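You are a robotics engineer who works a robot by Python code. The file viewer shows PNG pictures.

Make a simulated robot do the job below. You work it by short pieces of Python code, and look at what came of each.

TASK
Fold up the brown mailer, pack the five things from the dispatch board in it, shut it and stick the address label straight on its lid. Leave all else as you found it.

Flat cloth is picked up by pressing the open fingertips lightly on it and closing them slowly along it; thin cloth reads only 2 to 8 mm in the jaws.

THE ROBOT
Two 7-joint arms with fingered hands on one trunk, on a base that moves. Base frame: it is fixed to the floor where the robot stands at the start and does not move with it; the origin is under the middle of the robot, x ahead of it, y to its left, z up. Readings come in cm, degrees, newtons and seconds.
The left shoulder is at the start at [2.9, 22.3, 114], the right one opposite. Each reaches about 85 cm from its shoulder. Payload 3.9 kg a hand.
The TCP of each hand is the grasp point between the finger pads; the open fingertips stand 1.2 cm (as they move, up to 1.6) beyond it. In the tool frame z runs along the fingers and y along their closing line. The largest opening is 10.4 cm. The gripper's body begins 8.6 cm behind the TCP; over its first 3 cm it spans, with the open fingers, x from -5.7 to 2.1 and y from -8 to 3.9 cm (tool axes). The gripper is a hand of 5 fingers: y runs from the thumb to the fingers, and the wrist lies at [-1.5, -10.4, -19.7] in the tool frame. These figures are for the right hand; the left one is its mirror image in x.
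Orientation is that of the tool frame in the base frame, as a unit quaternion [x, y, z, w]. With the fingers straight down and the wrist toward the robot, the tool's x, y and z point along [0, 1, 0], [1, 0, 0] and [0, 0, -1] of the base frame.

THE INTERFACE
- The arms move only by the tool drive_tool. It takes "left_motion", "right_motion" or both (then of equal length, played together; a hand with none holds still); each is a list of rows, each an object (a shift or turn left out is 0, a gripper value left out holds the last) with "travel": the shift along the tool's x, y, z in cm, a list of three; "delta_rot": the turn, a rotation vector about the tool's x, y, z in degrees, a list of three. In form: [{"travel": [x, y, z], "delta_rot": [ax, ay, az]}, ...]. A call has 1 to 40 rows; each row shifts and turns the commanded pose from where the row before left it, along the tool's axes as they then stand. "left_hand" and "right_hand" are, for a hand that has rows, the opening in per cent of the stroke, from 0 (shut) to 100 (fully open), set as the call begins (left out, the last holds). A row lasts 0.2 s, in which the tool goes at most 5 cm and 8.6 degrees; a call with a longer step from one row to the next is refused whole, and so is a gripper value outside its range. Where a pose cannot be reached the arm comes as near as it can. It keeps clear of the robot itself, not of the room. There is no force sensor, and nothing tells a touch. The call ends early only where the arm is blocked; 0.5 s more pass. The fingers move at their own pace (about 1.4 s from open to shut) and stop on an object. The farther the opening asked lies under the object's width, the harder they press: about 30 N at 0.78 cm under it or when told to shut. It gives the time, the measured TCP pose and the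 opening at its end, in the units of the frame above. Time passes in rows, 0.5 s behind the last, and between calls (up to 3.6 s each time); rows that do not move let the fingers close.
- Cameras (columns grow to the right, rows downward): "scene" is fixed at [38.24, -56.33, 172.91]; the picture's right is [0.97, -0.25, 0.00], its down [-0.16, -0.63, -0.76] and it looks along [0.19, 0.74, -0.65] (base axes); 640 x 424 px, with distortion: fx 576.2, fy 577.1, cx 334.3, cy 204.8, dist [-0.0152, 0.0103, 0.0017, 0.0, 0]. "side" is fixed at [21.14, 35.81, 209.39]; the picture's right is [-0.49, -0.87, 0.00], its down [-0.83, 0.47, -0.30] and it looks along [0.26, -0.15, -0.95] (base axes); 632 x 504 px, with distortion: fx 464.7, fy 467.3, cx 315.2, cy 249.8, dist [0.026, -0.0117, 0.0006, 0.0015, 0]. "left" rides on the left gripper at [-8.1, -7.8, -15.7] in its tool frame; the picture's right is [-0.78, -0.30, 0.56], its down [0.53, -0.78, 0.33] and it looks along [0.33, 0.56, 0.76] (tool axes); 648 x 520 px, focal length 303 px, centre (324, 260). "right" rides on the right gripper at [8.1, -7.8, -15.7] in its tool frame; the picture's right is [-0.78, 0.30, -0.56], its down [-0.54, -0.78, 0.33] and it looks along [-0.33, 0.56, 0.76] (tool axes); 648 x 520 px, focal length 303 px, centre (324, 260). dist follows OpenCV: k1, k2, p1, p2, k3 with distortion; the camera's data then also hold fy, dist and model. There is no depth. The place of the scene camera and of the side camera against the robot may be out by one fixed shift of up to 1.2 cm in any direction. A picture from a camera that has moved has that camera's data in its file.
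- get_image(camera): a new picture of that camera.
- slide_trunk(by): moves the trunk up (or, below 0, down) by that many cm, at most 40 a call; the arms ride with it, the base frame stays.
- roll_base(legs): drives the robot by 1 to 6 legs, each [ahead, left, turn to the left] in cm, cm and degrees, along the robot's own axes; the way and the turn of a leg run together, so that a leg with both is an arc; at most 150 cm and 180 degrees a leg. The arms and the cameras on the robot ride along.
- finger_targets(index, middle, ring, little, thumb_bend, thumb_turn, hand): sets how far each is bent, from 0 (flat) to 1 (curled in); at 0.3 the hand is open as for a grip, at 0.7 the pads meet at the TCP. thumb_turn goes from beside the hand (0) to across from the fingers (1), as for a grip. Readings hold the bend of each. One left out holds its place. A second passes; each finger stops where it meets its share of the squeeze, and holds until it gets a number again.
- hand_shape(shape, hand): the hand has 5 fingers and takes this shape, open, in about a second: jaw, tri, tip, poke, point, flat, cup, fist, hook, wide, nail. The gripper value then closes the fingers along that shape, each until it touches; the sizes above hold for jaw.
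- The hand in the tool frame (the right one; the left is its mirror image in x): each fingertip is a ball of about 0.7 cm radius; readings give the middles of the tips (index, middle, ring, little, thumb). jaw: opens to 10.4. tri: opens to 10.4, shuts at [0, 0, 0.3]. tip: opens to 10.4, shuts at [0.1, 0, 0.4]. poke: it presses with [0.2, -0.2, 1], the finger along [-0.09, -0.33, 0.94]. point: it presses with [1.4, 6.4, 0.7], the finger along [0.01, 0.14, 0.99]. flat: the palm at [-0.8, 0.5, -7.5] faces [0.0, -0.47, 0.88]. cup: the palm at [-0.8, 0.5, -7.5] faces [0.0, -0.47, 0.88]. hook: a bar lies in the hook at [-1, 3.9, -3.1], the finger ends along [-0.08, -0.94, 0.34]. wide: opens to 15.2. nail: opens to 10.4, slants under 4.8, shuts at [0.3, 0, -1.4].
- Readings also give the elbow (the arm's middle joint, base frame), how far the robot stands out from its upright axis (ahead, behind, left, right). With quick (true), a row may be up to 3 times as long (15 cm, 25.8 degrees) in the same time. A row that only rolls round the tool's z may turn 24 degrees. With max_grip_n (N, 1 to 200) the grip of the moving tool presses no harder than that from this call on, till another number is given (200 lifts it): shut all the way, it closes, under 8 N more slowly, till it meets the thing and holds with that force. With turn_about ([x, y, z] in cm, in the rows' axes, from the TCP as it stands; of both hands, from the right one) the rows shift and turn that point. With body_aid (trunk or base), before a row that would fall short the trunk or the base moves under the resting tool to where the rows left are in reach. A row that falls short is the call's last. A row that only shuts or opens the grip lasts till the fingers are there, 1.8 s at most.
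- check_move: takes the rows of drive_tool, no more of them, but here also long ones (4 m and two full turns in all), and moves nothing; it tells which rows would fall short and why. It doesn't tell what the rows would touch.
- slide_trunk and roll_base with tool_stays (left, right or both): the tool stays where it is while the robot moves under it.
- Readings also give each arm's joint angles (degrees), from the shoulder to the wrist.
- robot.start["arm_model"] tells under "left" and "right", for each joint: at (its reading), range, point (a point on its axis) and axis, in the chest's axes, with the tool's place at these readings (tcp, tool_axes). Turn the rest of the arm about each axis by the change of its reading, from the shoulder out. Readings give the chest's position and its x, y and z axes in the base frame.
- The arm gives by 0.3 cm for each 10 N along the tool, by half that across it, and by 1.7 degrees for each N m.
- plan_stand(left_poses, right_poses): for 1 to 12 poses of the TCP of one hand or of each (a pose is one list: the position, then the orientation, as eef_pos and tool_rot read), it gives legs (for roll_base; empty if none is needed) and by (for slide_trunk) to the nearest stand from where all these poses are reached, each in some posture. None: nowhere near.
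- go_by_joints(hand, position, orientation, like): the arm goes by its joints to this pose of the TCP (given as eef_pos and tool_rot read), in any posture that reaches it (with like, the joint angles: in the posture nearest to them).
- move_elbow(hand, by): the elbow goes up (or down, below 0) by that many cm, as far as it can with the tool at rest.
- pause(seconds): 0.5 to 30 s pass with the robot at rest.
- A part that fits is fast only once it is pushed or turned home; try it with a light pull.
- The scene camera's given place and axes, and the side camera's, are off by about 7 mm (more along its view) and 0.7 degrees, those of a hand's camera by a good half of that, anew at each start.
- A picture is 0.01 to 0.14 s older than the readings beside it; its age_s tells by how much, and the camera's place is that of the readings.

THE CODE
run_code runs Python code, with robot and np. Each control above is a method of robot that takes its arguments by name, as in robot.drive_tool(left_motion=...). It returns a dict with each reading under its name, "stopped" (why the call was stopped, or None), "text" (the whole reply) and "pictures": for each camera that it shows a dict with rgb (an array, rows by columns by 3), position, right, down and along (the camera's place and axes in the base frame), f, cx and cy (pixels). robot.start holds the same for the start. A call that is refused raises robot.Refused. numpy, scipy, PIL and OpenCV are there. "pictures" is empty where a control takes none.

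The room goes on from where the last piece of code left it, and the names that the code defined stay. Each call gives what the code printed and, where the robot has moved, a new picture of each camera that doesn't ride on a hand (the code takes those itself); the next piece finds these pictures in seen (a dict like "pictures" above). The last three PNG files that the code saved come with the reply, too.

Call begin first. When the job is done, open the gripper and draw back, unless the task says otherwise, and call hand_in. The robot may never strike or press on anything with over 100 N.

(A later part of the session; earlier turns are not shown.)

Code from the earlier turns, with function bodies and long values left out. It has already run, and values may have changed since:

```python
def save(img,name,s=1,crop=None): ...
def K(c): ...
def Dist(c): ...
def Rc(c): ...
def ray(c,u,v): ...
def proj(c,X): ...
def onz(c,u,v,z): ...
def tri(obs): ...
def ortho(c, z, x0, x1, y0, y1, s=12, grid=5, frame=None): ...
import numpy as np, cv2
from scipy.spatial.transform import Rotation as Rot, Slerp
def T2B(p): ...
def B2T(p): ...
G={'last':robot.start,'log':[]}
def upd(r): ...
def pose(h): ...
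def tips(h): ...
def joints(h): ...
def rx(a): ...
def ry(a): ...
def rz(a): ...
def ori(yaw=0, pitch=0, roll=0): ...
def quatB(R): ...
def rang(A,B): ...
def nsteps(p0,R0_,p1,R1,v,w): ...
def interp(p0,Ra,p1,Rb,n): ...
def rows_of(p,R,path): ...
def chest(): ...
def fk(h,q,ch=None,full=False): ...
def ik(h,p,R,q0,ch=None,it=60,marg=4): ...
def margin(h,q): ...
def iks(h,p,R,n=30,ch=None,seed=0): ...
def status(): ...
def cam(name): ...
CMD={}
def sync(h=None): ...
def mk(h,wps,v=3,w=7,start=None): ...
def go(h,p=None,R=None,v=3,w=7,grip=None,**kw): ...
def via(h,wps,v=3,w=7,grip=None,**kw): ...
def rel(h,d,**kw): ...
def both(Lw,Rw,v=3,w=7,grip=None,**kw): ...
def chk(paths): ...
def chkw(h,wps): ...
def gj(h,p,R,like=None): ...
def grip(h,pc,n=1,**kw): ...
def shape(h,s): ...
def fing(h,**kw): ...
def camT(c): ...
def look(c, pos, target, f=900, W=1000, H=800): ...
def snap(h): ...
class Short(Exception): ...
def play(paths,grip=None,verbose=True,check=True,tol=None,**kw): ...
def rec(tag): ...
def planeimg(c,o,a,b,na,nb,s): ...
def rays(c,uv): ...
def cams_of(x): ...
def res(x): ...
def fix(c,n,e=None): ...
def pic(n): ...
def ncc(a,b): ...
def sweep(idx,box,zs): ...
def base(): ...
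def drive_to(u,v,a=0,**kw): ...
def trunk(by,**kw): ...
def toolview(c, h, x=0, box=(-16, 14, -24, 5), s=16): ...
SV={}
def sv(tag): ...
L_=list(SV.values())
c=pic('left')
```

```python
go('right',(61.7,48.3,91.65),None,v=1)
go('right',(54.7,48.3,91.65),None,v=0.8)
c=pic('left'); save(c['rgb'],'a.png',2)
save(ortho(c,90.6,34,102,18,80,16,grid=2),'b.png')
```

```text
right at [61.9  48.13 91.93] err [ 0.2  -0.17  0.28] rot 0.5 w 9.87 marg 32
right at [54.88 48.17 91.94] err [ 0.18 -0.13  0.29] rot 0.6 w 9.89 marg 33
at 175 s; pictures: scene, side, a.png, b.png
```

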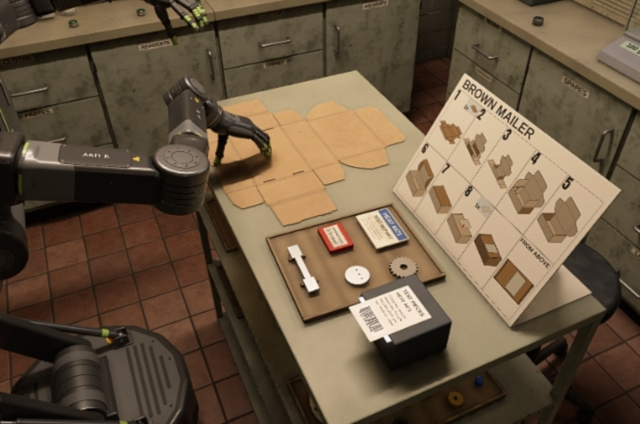

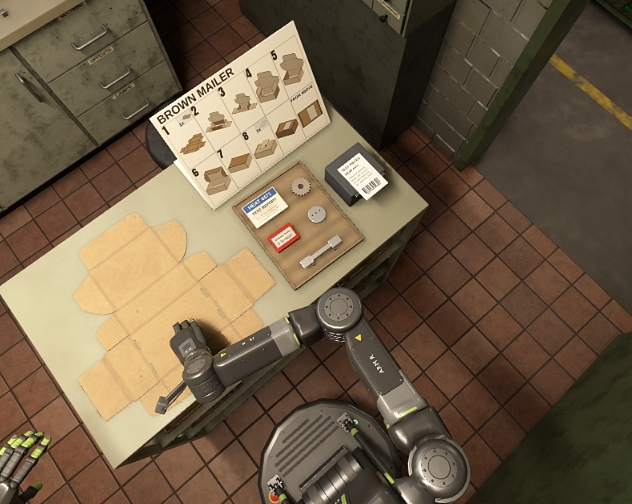

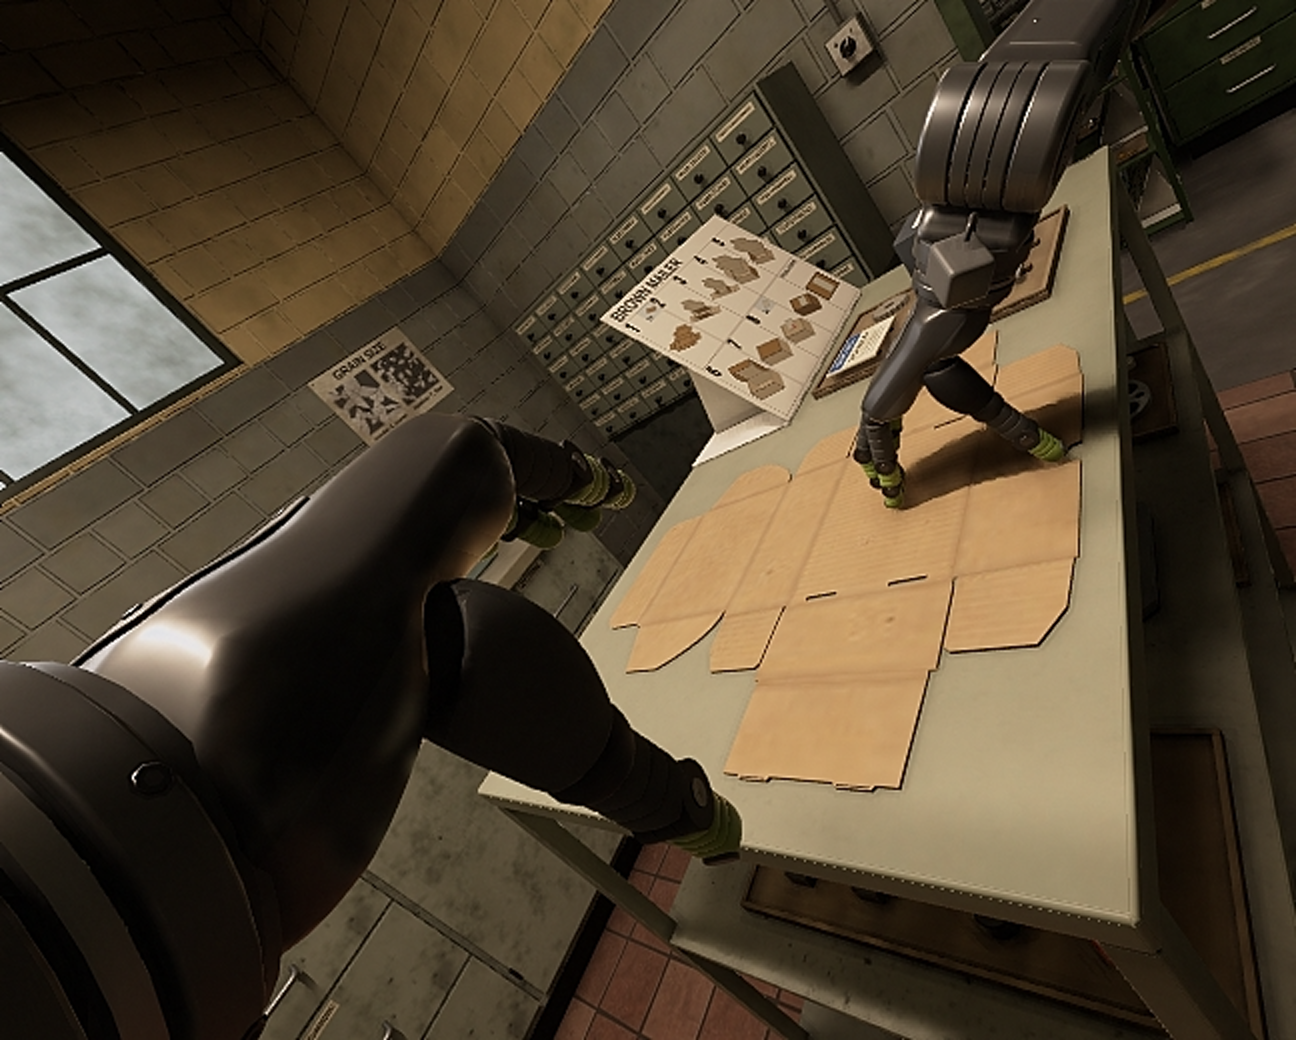

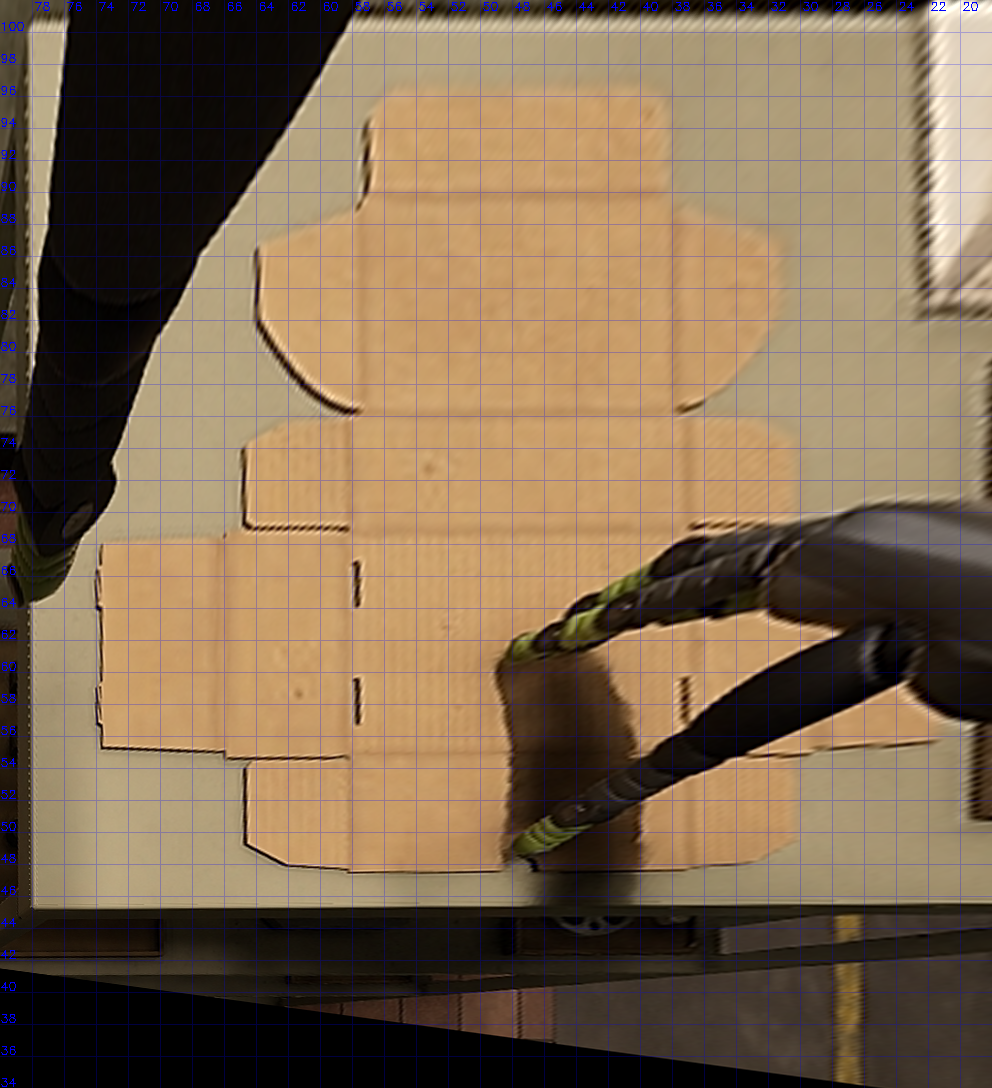

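```python
go('right',(54.7,48.3,96),None,v=1.5)
def spread(h):
    shape(h,'wide'); fing(h,index=0,middle=0,ring=0,little=0,thumb_bend=0,thumb_turn=1); upd(robot.pause(seconds=1)); print(G['last'][h+'_fingertips'])
spread('right')
go('right',(66,48.3,93),None)
def touch(h,p,R=None,zs=(),thr=0.2):
    # step down until the measured height lags the commanded one
    e0=None
    for z in zs:
        go(h,(p[0],p[1],z),R,v=1,verbose=False); e=pose(h)[0][2]-z
        print('%.2f'%z,pose(h)[0],tips(h)[:,2])
        if e0 is None: e0=e
        e0=min(e0,e)
        if e-e0>thr: break
touch('right',(66,48.3),zs=np.arange(90.7,89,-.2))
```

```text
right at [54.75 48.15 95.96] err [ 0.05 -0.15 -0.04] rot 0.0 w 9.86 marg 30
[[1.15, 9.65, -2.47], [-1.08, 10.61, -1.9], [-3.15, 9.76, -2.35], [-5.34, 7.61, -3.75], [0.11, -7.84, -0.83]]
right at [65.97 48.25 93.11] err [-0.03 -0.05  0.11] rot 0.3 w 16.12 marg 27
90.70 [66.1  48.23 90.88] [93.35 92.78 93.23 94.63 91.71]
90.50 [66.14 48.25 90.67] [93.11 92.54 92.99 94.4  91.42]
90.30 [66.2  48.17 90.63] [93.03 92.45 92.91 94.33 91.49]
90.10 [66.12 48.08 90.38] [92.75 92.17 92.63 94.06 91.3 ]
89.90 [66.11 48.28 90.34] [92.7  92.1  92.55 93.97 91.35]
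at 185 s; pictures: scene, side
```

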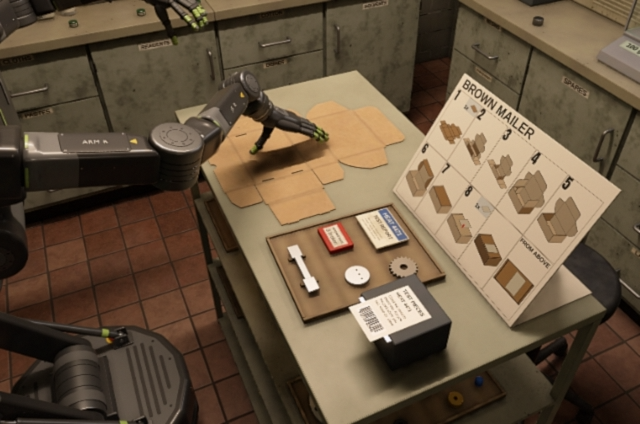

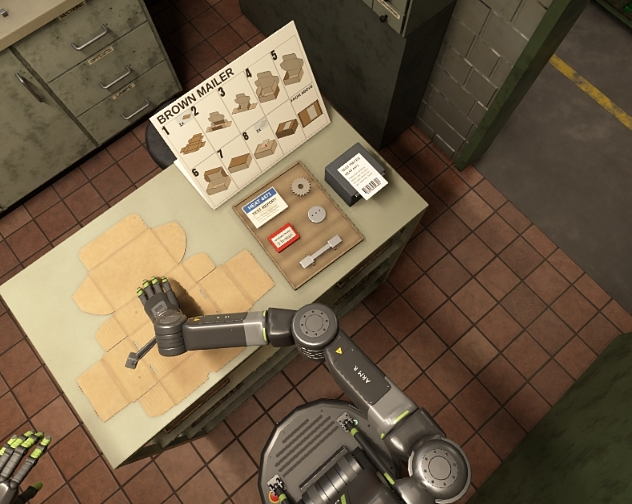

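```python
go('right',(66,48.3,91.5),None,v=1)
go('right',(66,48.3,91.0),ori(0,-3.3),v=1)
print(G['last']['right_fingertips'])
touch('right',(66,48.3),zs=np.arange(90.3,89,-.2),thr=.15)
go('right',(59,48.3,CMD['right'][0][2]),None,v=0.8)
c=pic('left'); 
save(ortho(c,90.6,34,102,18,80,16,grid=2),'b.png')
```

```text
right at [66.1  48.15 91.59] err [ 0.1  -0.15  0.09] rot 0.2 w 16.11 marg 27
right at [66.12 48.18 91.16] err [ 0.12 -0.12  0.16] rot 0.2 w 16.22 marg 25
[[1.15, 9.65, -2.47], [-1.08, 10.61, -1.9], [-3.15, 9.76, -2.35], [-5.34, 7.61, -3.75], [2.21, -8.0, -0.94]]
90.30 [66.13 48.2  90.35] [92.29 91.67 92.17 93.69 91.64]
90.10 [66.04 48.09 90.16] [92.1  91.49 91.98 93.5  91.45]
89.90 [66.12 48.06 89.92] [91.87 91.4  91.76 93.27 91.34]
89.70 [66.1  48.14 90.08] [92.08 91.36 91.96 93.46 92.03]
right at [59.08 48.16 90.07] err [ 0.08 -0.14  0.37] rot 0.3 w 16.43 marg 33
at 192 s; pictures: scene, side, b.png
```

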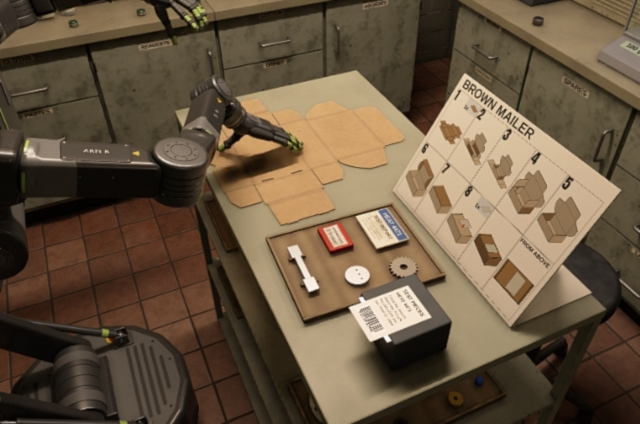

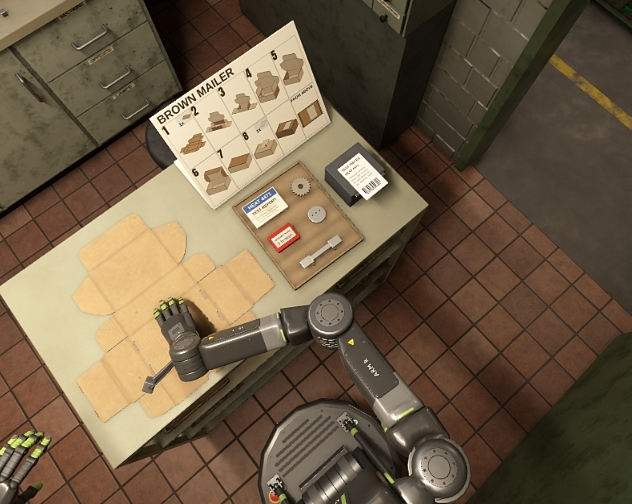

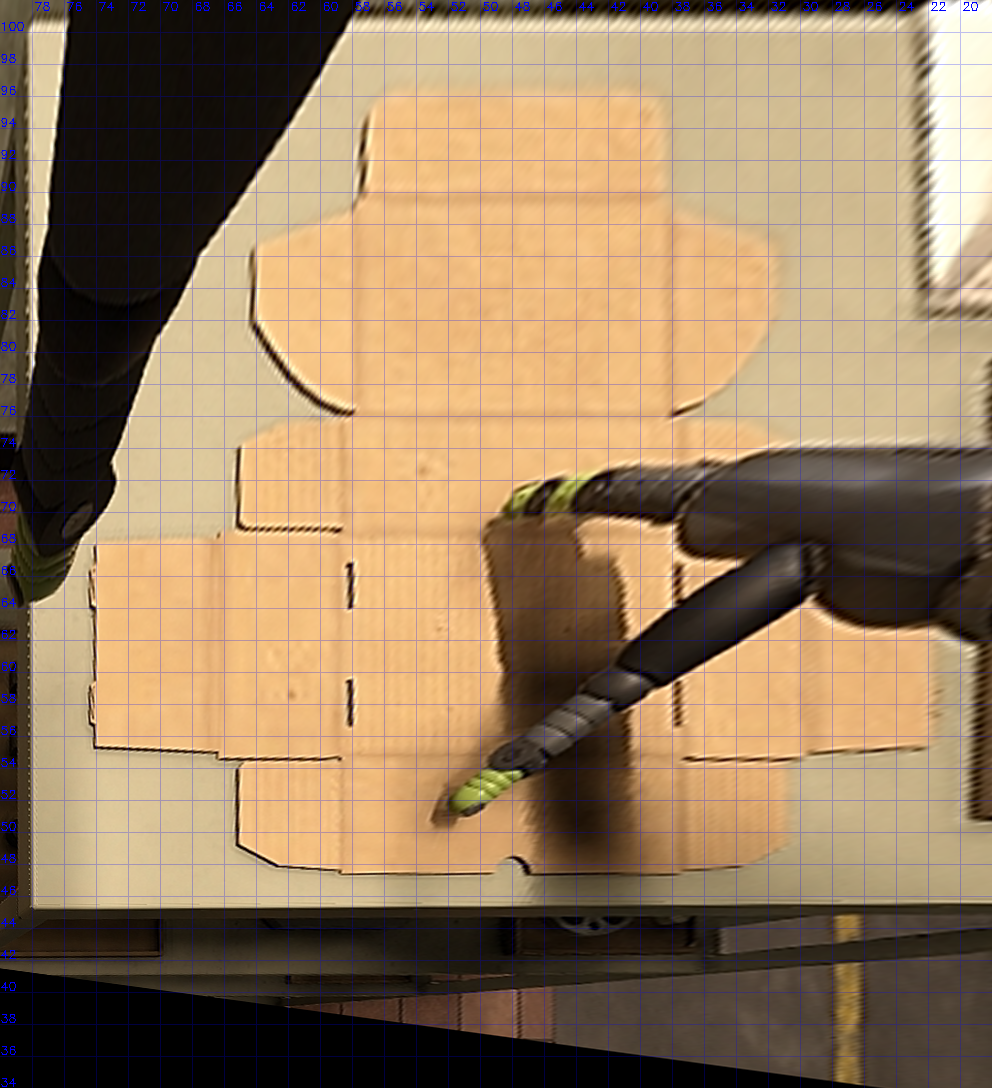

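```python
def shift(c,ref,box=(78,98,30,66)):
    a=cv2.cvtColor(ortho(c,90.6,*box,s=16,grid=0),cv2.COLOR_RGB2GRAY).astype(np.float32); b=cv2.cvtColor(ortho(ref,90.6,*box,s=16,grid=0),cv2.COLOR_RGB2GRAY).astype(np.float32)
    (dx,dy),q=cv2.phaseCorrelate(b-b.mean(),a-a.mean(),cv2.createHanningWindow(a.shape[::-1],cv2.CV_32F)); return np.array([-dy/16,-dx/16]),round(q,2)
def at_tip(h,i,p,R,local=None):
    t=np.array(G['last'][h+'_fingertips'][i]) if local is None else np.array(local); return np.array(p,float)-R@t
rel('right',(0,0,4)); shape('right','flat'); upd(robot.pause(seconds=1.5)); print(G['last']['right_fingertips'])
R=ori(0,15); ref=pic('side')
go('right',at_tip('right',1,(67,48,95),R),R); print(tips('right'))
p=at_tip('right',1,(67,48,91.35),R)
for dz in(0.1,0.6):
    go('right',p+[0,0,1.5],None,verbose=False); go('right',p-[0,0,dz],None,v=.5); print(tips('right')[:,2])
    rel('right',(-2,0,0),v=.3); rel('right',(0,0,2),v=1,verbose=False)
    print(dz,shift(pic('side'),ref))
```

```text
right at [58.99 48.26 94.18] err [-0.01 -0.04  0.48] rot 0.4 w 16.43 marg 34
[[1.15, 9.65, -2.47], [-1.07, 10.67, -1.9], [-3.15, 9.76, -2.35], [-5.5, 7.68, -3.6], [4.07, 5.68, -4.72]]
right at [57.12 49.01 90.56] err [-0.07 -0.06  0.16] rot 0.3 w 0.0 marg 35
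[[65.8  50.19 95.49]
 [66.8  47.93 95.24]
 [65.93 45.85 95.37]
 [63.59 43.51 96.05]
 [61.4  53.09 96.57]]
right at [57.3  48.87 86.81] err [-0.02 -0.2   0.23] rot 0.3 w 0.0 marg 34
[91.72 91.47 91.61 92.3  92.81]
right at [55.21 48.9  86.85] err [-0.11 -0.17  0.27] rot 0.3 w 0.0 marg 35
0.1 (array([-0., -0.]), 0.73)
right at [57.18 48.98 86.3 ] err [-0.14 -0.09  0.22] rot 0.3 w 0.0 marg 34
[91.29 91.3  91.3  91.8  92.36]
right at [55.36 49.   86.5 ] err [ 0.04 -0.07  0.42] rot 0.9 w 9.6 marg 35
0.6 (array([-0.82, -0.1 ]), 0.35)
at 206 s; pictures: scene, side
```

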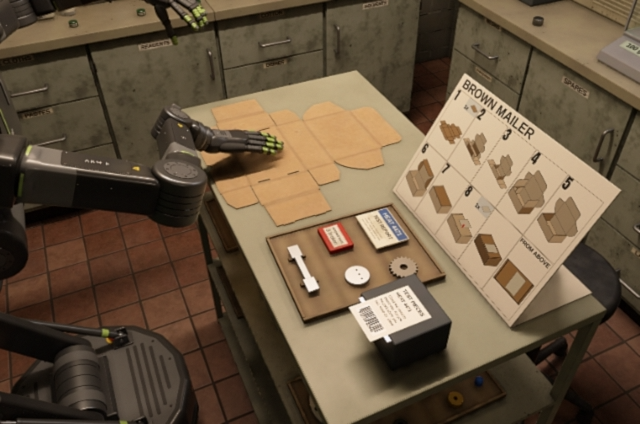

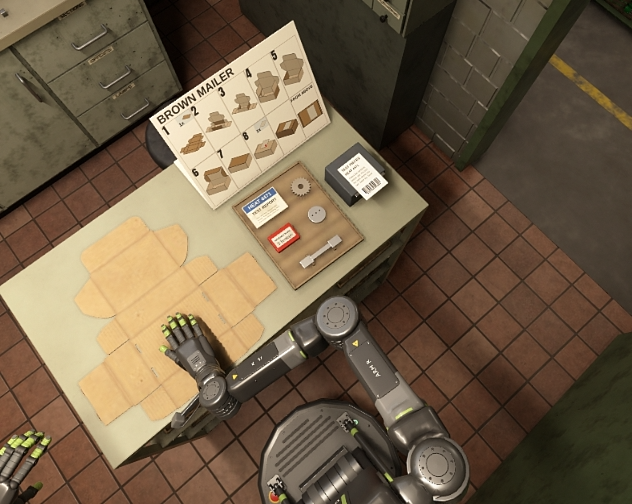

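```python
p=at_tip('right',1,(67,48,91.35),R)
for dz in(1.1,):
    go('right',p+[0,0,1.5],None,verbose=False); go('right',p-[0,0,dz],None,v=.5); print(tips('right')[:,2], G['last']['right_bend'])
    for k in range(3):
        rel('right',(-2,0,0),v=.4); print(tips('right')[:,2],shift(pic('side'),ref))
c=pic('left'); save(ortho(c,90.6,34,102,18,80,16,grid=2),'b.png')
```

```text
right at [57.13 49.02 86.3 ] err [-0.11 -0.11  0.57] rot 0.9 w 9.6 marg 34
[91.48 91.3  91.42 91.86 92.31] [0.0, 0.0, 0.0, 0.0, 0.32, 0.0]
right at [55.4  48.97 86.24] err [ 0.17 -0.16  0.51] rot 1.3 w 0.0 marg 35
[91.41 91.28 91.27 91.83 92.29] (array([-1.68,  0.15]), 0.37)
right at [53.56 48.94 86.31] err [ 0.32 -0.19  0.58] rot 1.5 w 9.6 marg 34
[91.34 91.34 91.45 91.93 92.37] (array([-2.68, -0.12]), 0.4)
right at [51.46 48.98 86.33] err [ 0.22 -0.15  0.6 ] rot 1.5 w 0.04 marg 30
[91.47 91.35 91.34 91.95 92.39] (array([-3.5 ,  0.05]), 0.29)
at 212 s; pictures: scene, side, b.png
```

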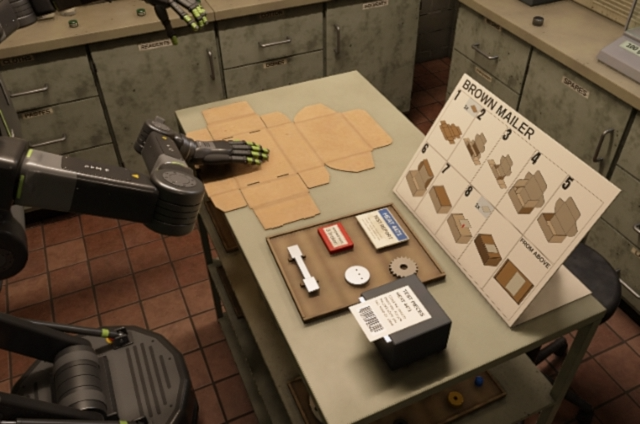

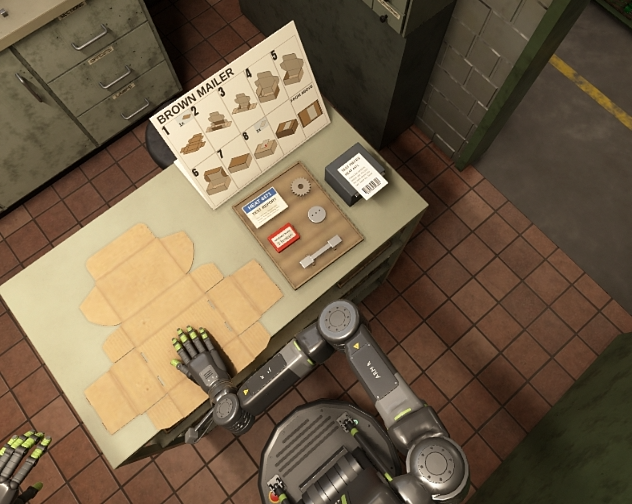

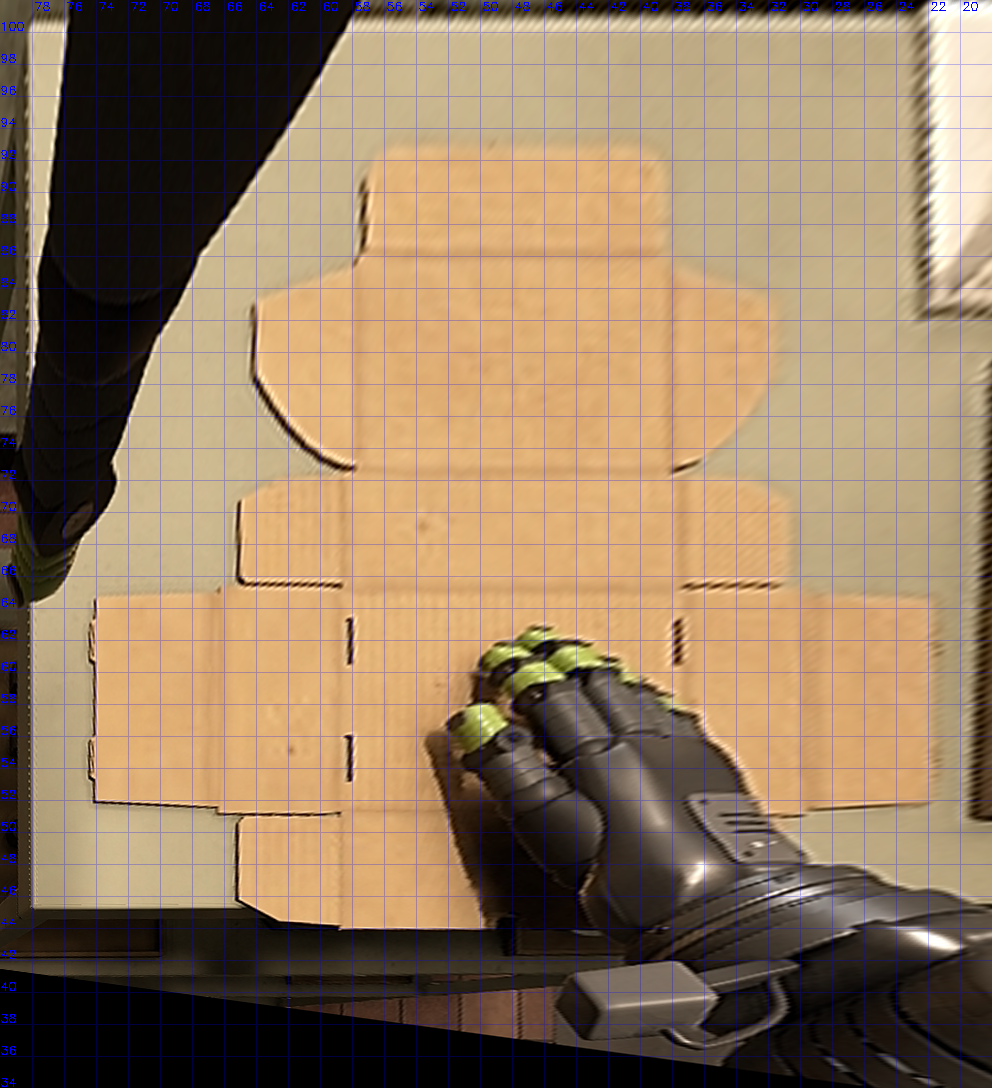

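```python
rel('right',(0,0,2.5),v=1,verbose=False)
p=at_tip('right',1,(66,48,91.35),R)
go('right',p+[0,0,1.5],None,verbose=False); go('right',p-[0,0,1.0],None,v=.5)
rel('right',(-8.5,0,0),v=.4); 
rel('right',(0,0,4),v=1,verbose=False)
print(shift(pic('side'),ref))
c=pic('left'); save(ortho(c,90.6,34,102,18,80,16,grid=2),'b.png')
```

```text
right at [56.69 49.16 86.6 ] err [-0.03  0.08  0.14] rot 0.2 w 9.6 marg 34
right at [48.2  49.03 86.53] err [-0.02 -0.05  0.07] rot 0.2 w 9.6 marg 25
(array([-6.63, -0.05]), 0.28)
at 222 s; pictures: scene, side, b.png
```

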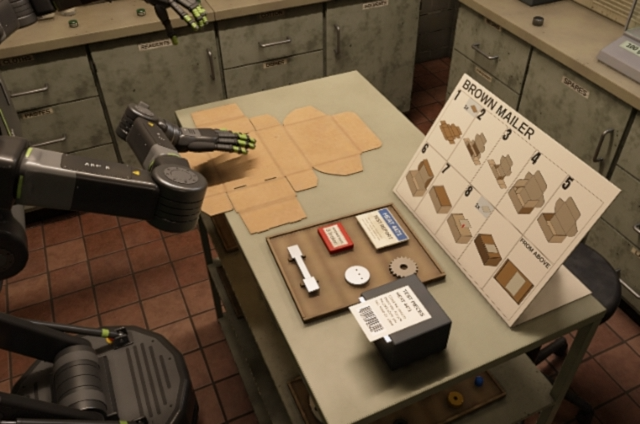

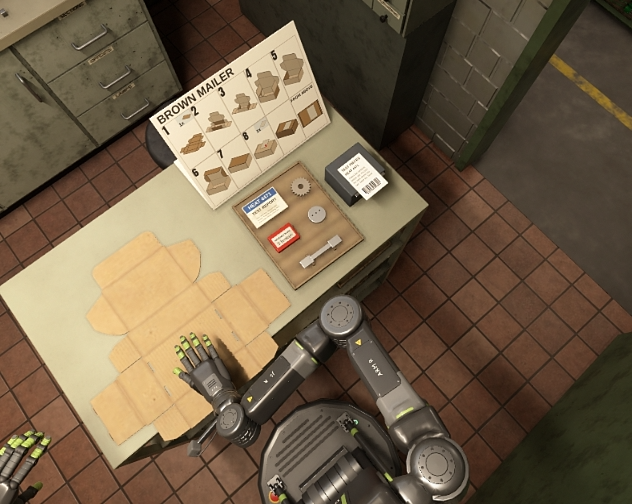

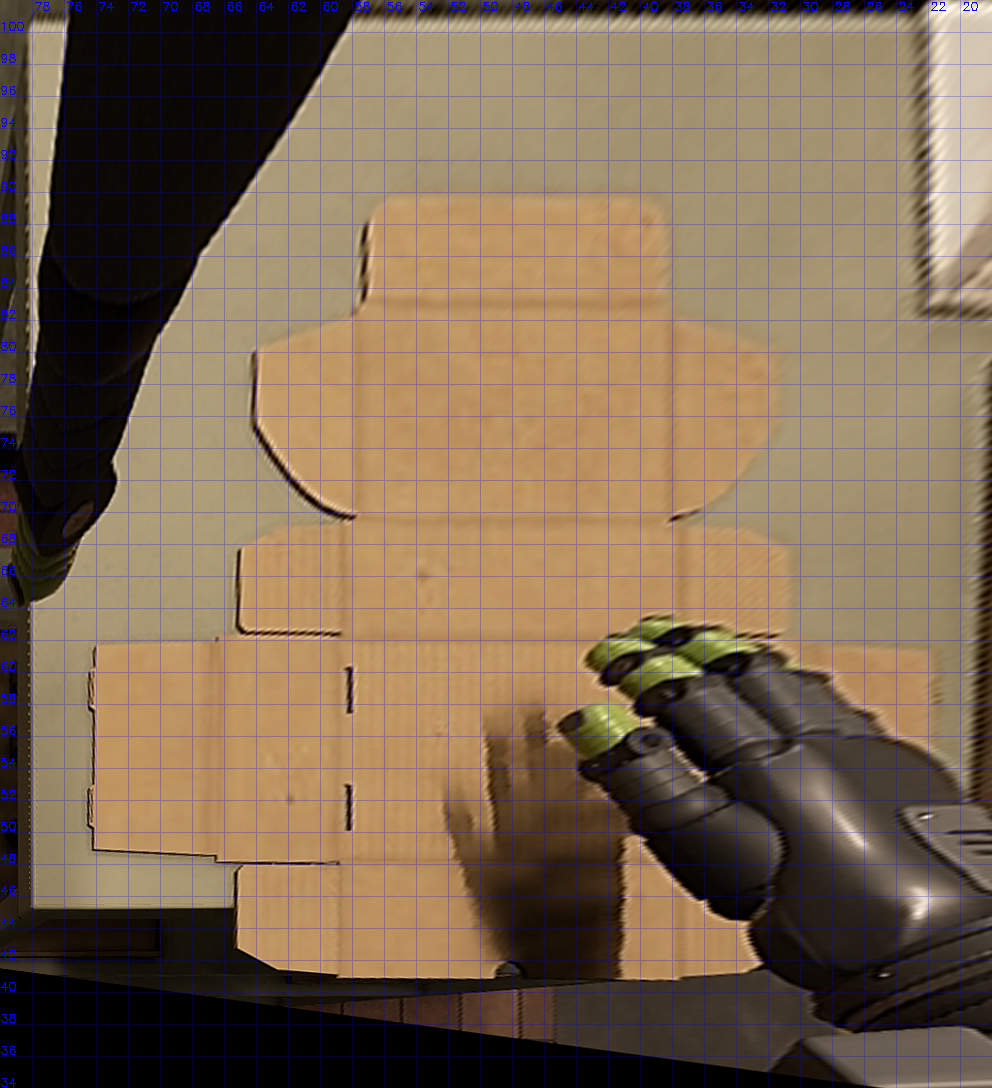

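```python
FL=np.array([-1.07,10.67,-1.9])
def mir(h,t): return np.array(t,float)*([1,1,1] if h=='right' else [-1,1,1])
def tipto(h,p,R,t): return np.array(p,float)-R@mir(h,t)
Rf=ori(0,15)
via('right',[(tipto('right',(50,44,99),Rf,FL),Rf),(tipto('right',(38.5,44,97),Rf,FL),Rf),(tipto('right',(38.5,44,88),Rf,FL),Rf)])
go('left',(57,55,100),ori(-90,0),grip=50)
touch('left',(57,55),zs=[93,92.3,92,91.8,91.6,91.4],thr=.3)
status()
save(pic('left')['rgb'],'a.png',1.5);save(pic('right')['rgb'],'b.png',1.5)
```

```text
Traceback (most recent call last):
  File "code29", line 6, in <module>
    via('right',[(tipto('right',(50,44,99),Rf,FL),Rf),(tipto('right',(38.5,44,97),Rf,FL),Rf),(tipto('right',(38.5,44,88),Rf,FL),Rf)])
    ~~~^^^^^^^^^^^^^^^^^^^^^^^^^^^^^^^^^^^^^^^^^^^^^^^^^^^^^^^^^^^^^^^^^^^^^^^^^^^^^^^^^^^^^^^^^^^^^^^^^^^^^^^^^^^^^^^^^^^^^^^^^^^^^^
Short: right hand would fall short: row 8 (row 8: the arm would meet the robot's body; short by 1.5 cm and 0.0 degrees; another posture of the arm reaches the last pose; with body_aid the robot looks for a place from which the rows are in reach)
right fingertips at the last pose, as now bent (base frame): [[28.2, 52.2, 88.2], [29.6, 50.3, 88.1], [29.2, 47.9, 88.3], [27.2, 45.2, 88.9], [23.4, 54.2, 89.4]]
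at 222 s; pictures: scene, side
```

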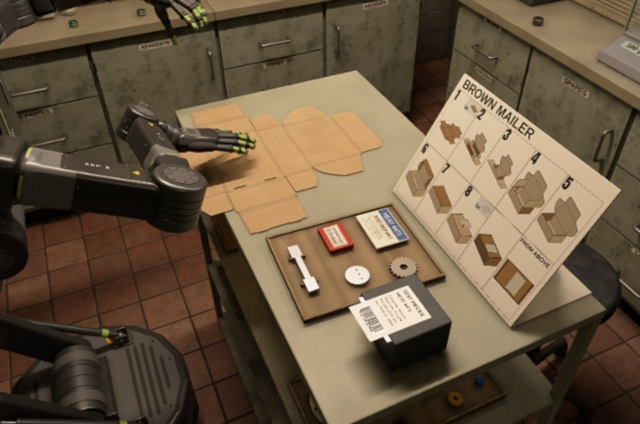

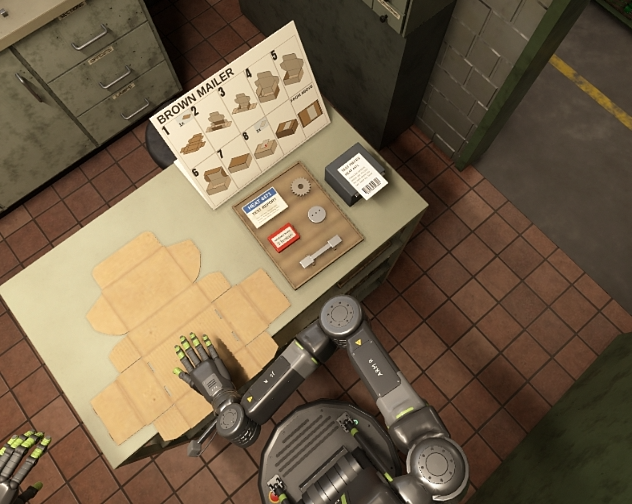

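```python
rel('right',(0,0,4))
drive_to(-4,45.7,0)
Rf=ori(5,15)
via('right',[(tipto('right',(38.5,44,97),Rf,FL),Rf),(tipto('right',(38.5,44,88),Rf,FL),Rf)])
go('left',(57,55,100),ori(-85,0),grip=50)
touch('left',(57,55),zs=[93,92.3,92,91.8,91.6,91.4],thr=.3)
status()
save(pic('left')['rgb'],'a.png',1.5);save(pic('right')['rgb'],'b.png',1.5)
```

```text
right at [48.28 48.95 94.72] err [ 0.06 -0.13  0.26] rot 0.1 w 0.0 marg 18
base [-3.66 45.49 -0.3 ]
right at [28.65 44.19 83.29] err [ 0.02 -0.02 -0.11] rot 0.3 w 0.0 marg 16
left at [56.92 54.9  99.58] err [-0.08 -0.1  -0.42] rot 0.2 w 5.14 marg 37
93.00 [56.76 54.74 92.84] [92.48 92.45 92.85 94.   92.5 ]
92.30 [56.88 54.92 92.17] [91.81 91.78 92.18 93.32 91.83]
92.00 [56.88 54.8  92.02] [91.67 91.64 92.04 93.19 91.67]
91.80 [56.89 54.79 92.  ] [91.66 91.63 92.03 93.19 91.69]
left p [56.89 54.79 92.  ] z [ 0. -0. -1.] y [ 0.09 -1.    0.  ] w 5.13 q [ 73.3  16.1 -66.7  41.   99.6 -73.1 -68.7] elb [ 28.36  74.92 113.5 ]
right p [28.38 44.22 83.36] z [ 0.25  0.03 -0.97] y [0.96 0.08 0.26] w 0.0 q [  58.2   20.9 -111.6  124.8   -3.7  -99.3  106.3] elb [ 23.45  13.02 104.69]
chest [ -6.13  45.53 122.01] robot [-3.64 45.48] 10.3 trunk [-33.5, 5.6] t 232.5
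at 233 s; pictures: scene, side, a.png, b.png
```

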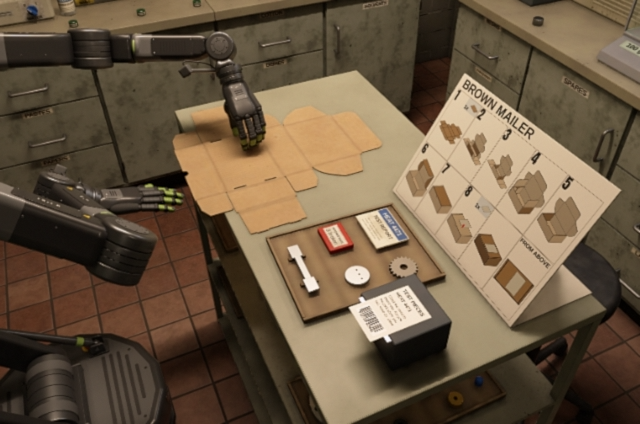

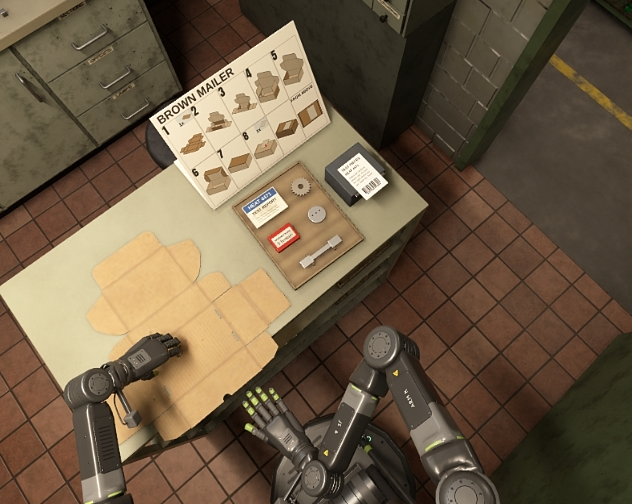

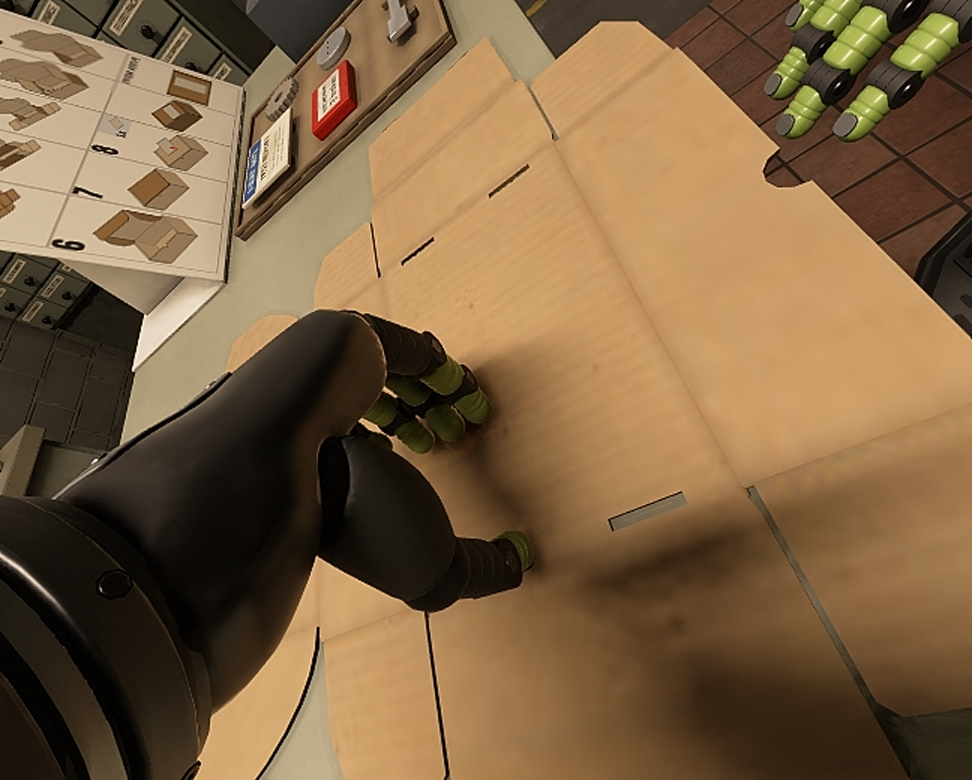

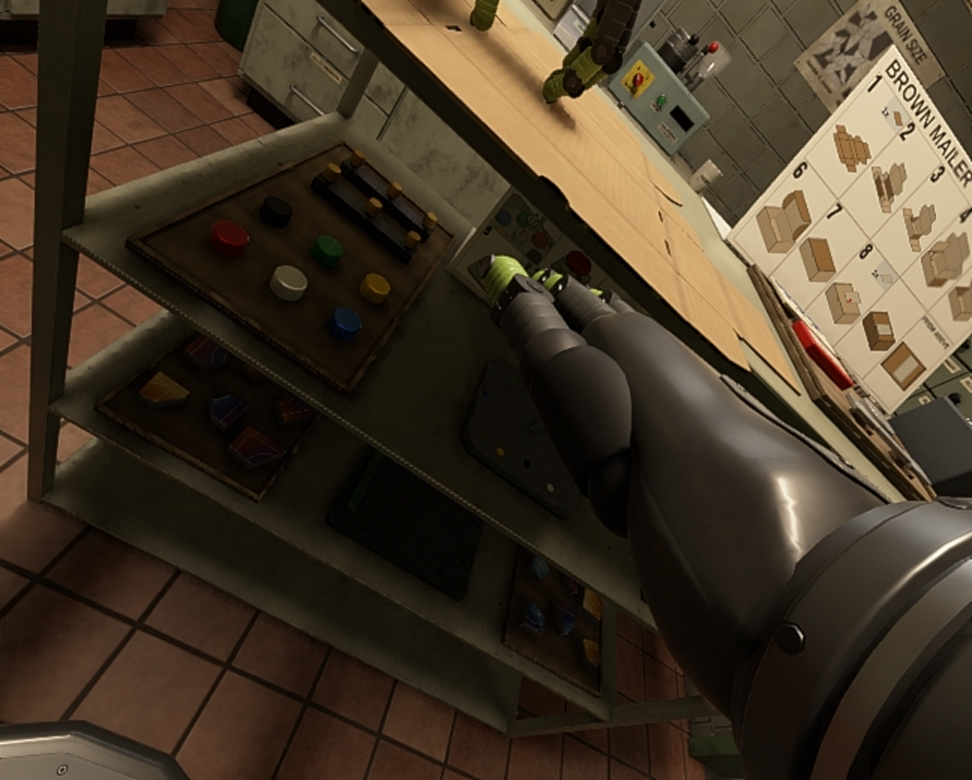

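```python
src=r'''
BOX=dict(u=55.0,v=48.3,z=90.55,yaw=0,F=0,B=0,lid=0,tuck=0,eFL=0,eFR=0,eBL=0,eBR=0,dL=0,dR=0,sL=0,sR=0,pL=0,pR=0,iL=0,iR=0,pitch=0,roll=0)
def hinge(T,pt,ax,ang):
    R=Rot.from_rotvec(np.array(ax,float)*np.radians(ang)).as_matrix(); H=np.eye(4); H[:3,:3]=R; pt=np.array(pt,float); H[:3,3]=pt-R@pt; return T@H
A0,B0=6.87,10.75
def panels(b):
    T=np.eye(4); T[:3,:3]=rz(b['yaw'])@ry(b['pitch'])@rx(b['roll']); T[:3,3]=[b['u'],b['v'],b['z']]
    o={}; o['base']=(T,[(-A0,-B0),(A0,-B0),(A0,B0),(-A0,B0)])
    F=hinge(T,(-A0,0,0),(0,1,0),b['F']); o['F']=(F,[(-A0,-10.5),(-A0-7.3,-10.5),(-A0-7.3,-1),(-A0-6.3,0),(-A0-7.3,1),(-A0-7.3,10.5),(-A0,10.5)])
    Bk=hinge(T,(A0,0,0),(0,-1,0),b['B']); o['B']=(Bk,[(A0,-10.5),(A0+7.4,-10.5),(A0+7.4,10.5),(A0,10.5)])
    a1=A0+7.4; a2=a1+13.55
    Ld=hinge(Bk,(a1,0,0),(0,-1,0),b['lid']); o['lid']=(Ld,[(a1,-9.78),(a2,-9.78),(a2,9.78),(a1,9.78)])
    Tk=hinge(Ld,(a2,0,0),(0,-1,0),b['tuck']); o['tuck']=(Tk,[(a2,-9.3),(a2+5.2,-9.3),(a2+6.3,-8.8),(a2+6.7,-7.8),(a2+6.7,7.8),(a2+6.3,8.8),(a2+5.2,9.3),(a2,9.3)])
    for s,n in((1,'L'),(-1,'R')):
        o['eF'+n]=(hinge(F,(0,s*10.5,0),(s,0,0),b['eF'+n]),[(-A0-.35,s*10.5),(-A0-.35,s*16.4),(-A0-.8,s*16.95),(-A0-5.7,s*16.95),(-A0-6.95,s*14.5),(-A0-7.15,s*10.5)])
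        o['eB'+n]=(hinge(Bk,(0,s*10.5,0),(s,0,0),b['eB'+n]),[(A0+.35,s*10.5),(A0+.35,s*16.4),(A0+.8,s*16.95),(A0+5.7,s*16.95),(A0+6.95,s*14.5),(A0+7.15,s*10.5)])
        o['d'+n]=(hinge(Ld,(0,s*9.78,0),(s,0,0),b['d'+n]),[(a1+.2,s*9.78),(a1+.6,s*11.3),(a1+2.4,s*13.6),(a1+5.8,s*16.13),(a1+10.6,s*16.13),(a1+12.9,s*9.78)])
        S=hinge(T,(0,s*B0,0),(s,0,0),b['s'+n]); o['s'+n]=(S,[(-7.08,s*B0),(-7.08,s*18.2),(7.08,s*18.2),(7.08,s*B0)])
        Pp=hinge(S,(0,s*18.2,0),(s,0,0),b['p'+n]); o['p'+n]=(Pp,[(-6.75,s*18.2),(-6.75,s*18.85),(6.75,s*18.85),(6.75,s*18.2)])
        o['i'+n]=(hinge(Pp,(0,s*18.85,0),(s,0,0),b['i'+n]),[(-6.7,s*18.85),(-6.38,s*25.95),(6.38,s*25.95),(6.7,s*18.85)])
    return o
def PP(b,name,a,bb,h=0):
    return (panels(b)[name][0]@np.array([a,bb,h,1]))[:3]
def polys(b): return {k:(np.c_[np.array(p),np.zeros(len(p)),np.ones(len(p))]@T.T)[:,:3] for k,(T,p) in panels(b).items()}
def overlay(c,b=None,s=2,crop=None,only=None,col=(0,255,255)):
    b=BOX if b is None else b
    im=cv2.resize(c['rgb'],None,fx=s,fy=s,interpolation=cv2.INTER_CUBIC)
    for k,X in polys(b).items():
        if only and k not in only: continue
        if ((X-c['position'])@c['along']).min()<1: continue
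        uv=(proj(c,X)+.5)*s-.5
        cv2.polylines(im,[np.round(uv*16).astype(np.int32)],True,col,1,cv2.LINE_AA,4)
    if crop=='auto':
        X=np.vstack(list(polys(b).values())); uv=proj(c,X); crop=[max(0,int(uv[:,0].min()-15)),max(0,int(uv[:,1].min()-15)),int(uv[:,0].max()+15),int(uv[:,1].max()+15)]
    if crop: im=im[crop[1]*s:crop[3]*s,crop[0]*s:crop[2]*s]
    return im
def hcat(ims):
    H=max(i.shape[0] for i in ims); return np.hstack([np.pad(i,((0,H-i.shape[0]),(0,4),(0,0))) for i in ims])
PIC={}
def show(hands=('left','right'),b=None,ov=True):
    for n in('scene','side')+tuple(hands): PIC[n]=pic(n)
    o=None if ov else ['none']
    save(hcat([overlay(PIC['scene'],b,4,'auto',o),overlay(PIC['side'],b,4,'auto',o)]),'a.png')
    for h,f in zip(hands,('b.png','c.png')): save(overlay(PIC[h],b,2,None,o),f)
'''
open('lib5.py','w').write(src); exec(src)
go('left',(57,55,91.6),None,v=1)
C=np.array([48.1,90.55])
def wallpt(th,s=5.5,r=.85):
    t=np.radians(th); return C+s*np.array([-np.cos(t),np.sin(t)])+r*np.array([-np.sin(t),-np.cos(t)])
wps=[(tipto('right',(43.3,44,88),Rf,FL),Rf),(tipto('right',(43.3,44,91.5),Rf,FL),Rf)]
for th in(35,50,65,80,90):
    q=wallpt(th); wps.append((tipto('right',(q[0],44,q[1]),Rf,FL),Rf))
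via('right',wps,v=.8)
BOX['F']=90; show(('left',))
```

```text
left at [56.92 54.72 92.06] err [-0.08 -0.28  0.46] rot 0.3 w 5.14 marg 38
right at [37.22 44.12 91.24] err [-0.16 -0.09 -0.21] rot 0.6 w 9.58 marg 21
at 238 s; pictures: scene, side, a.png, b.png
```

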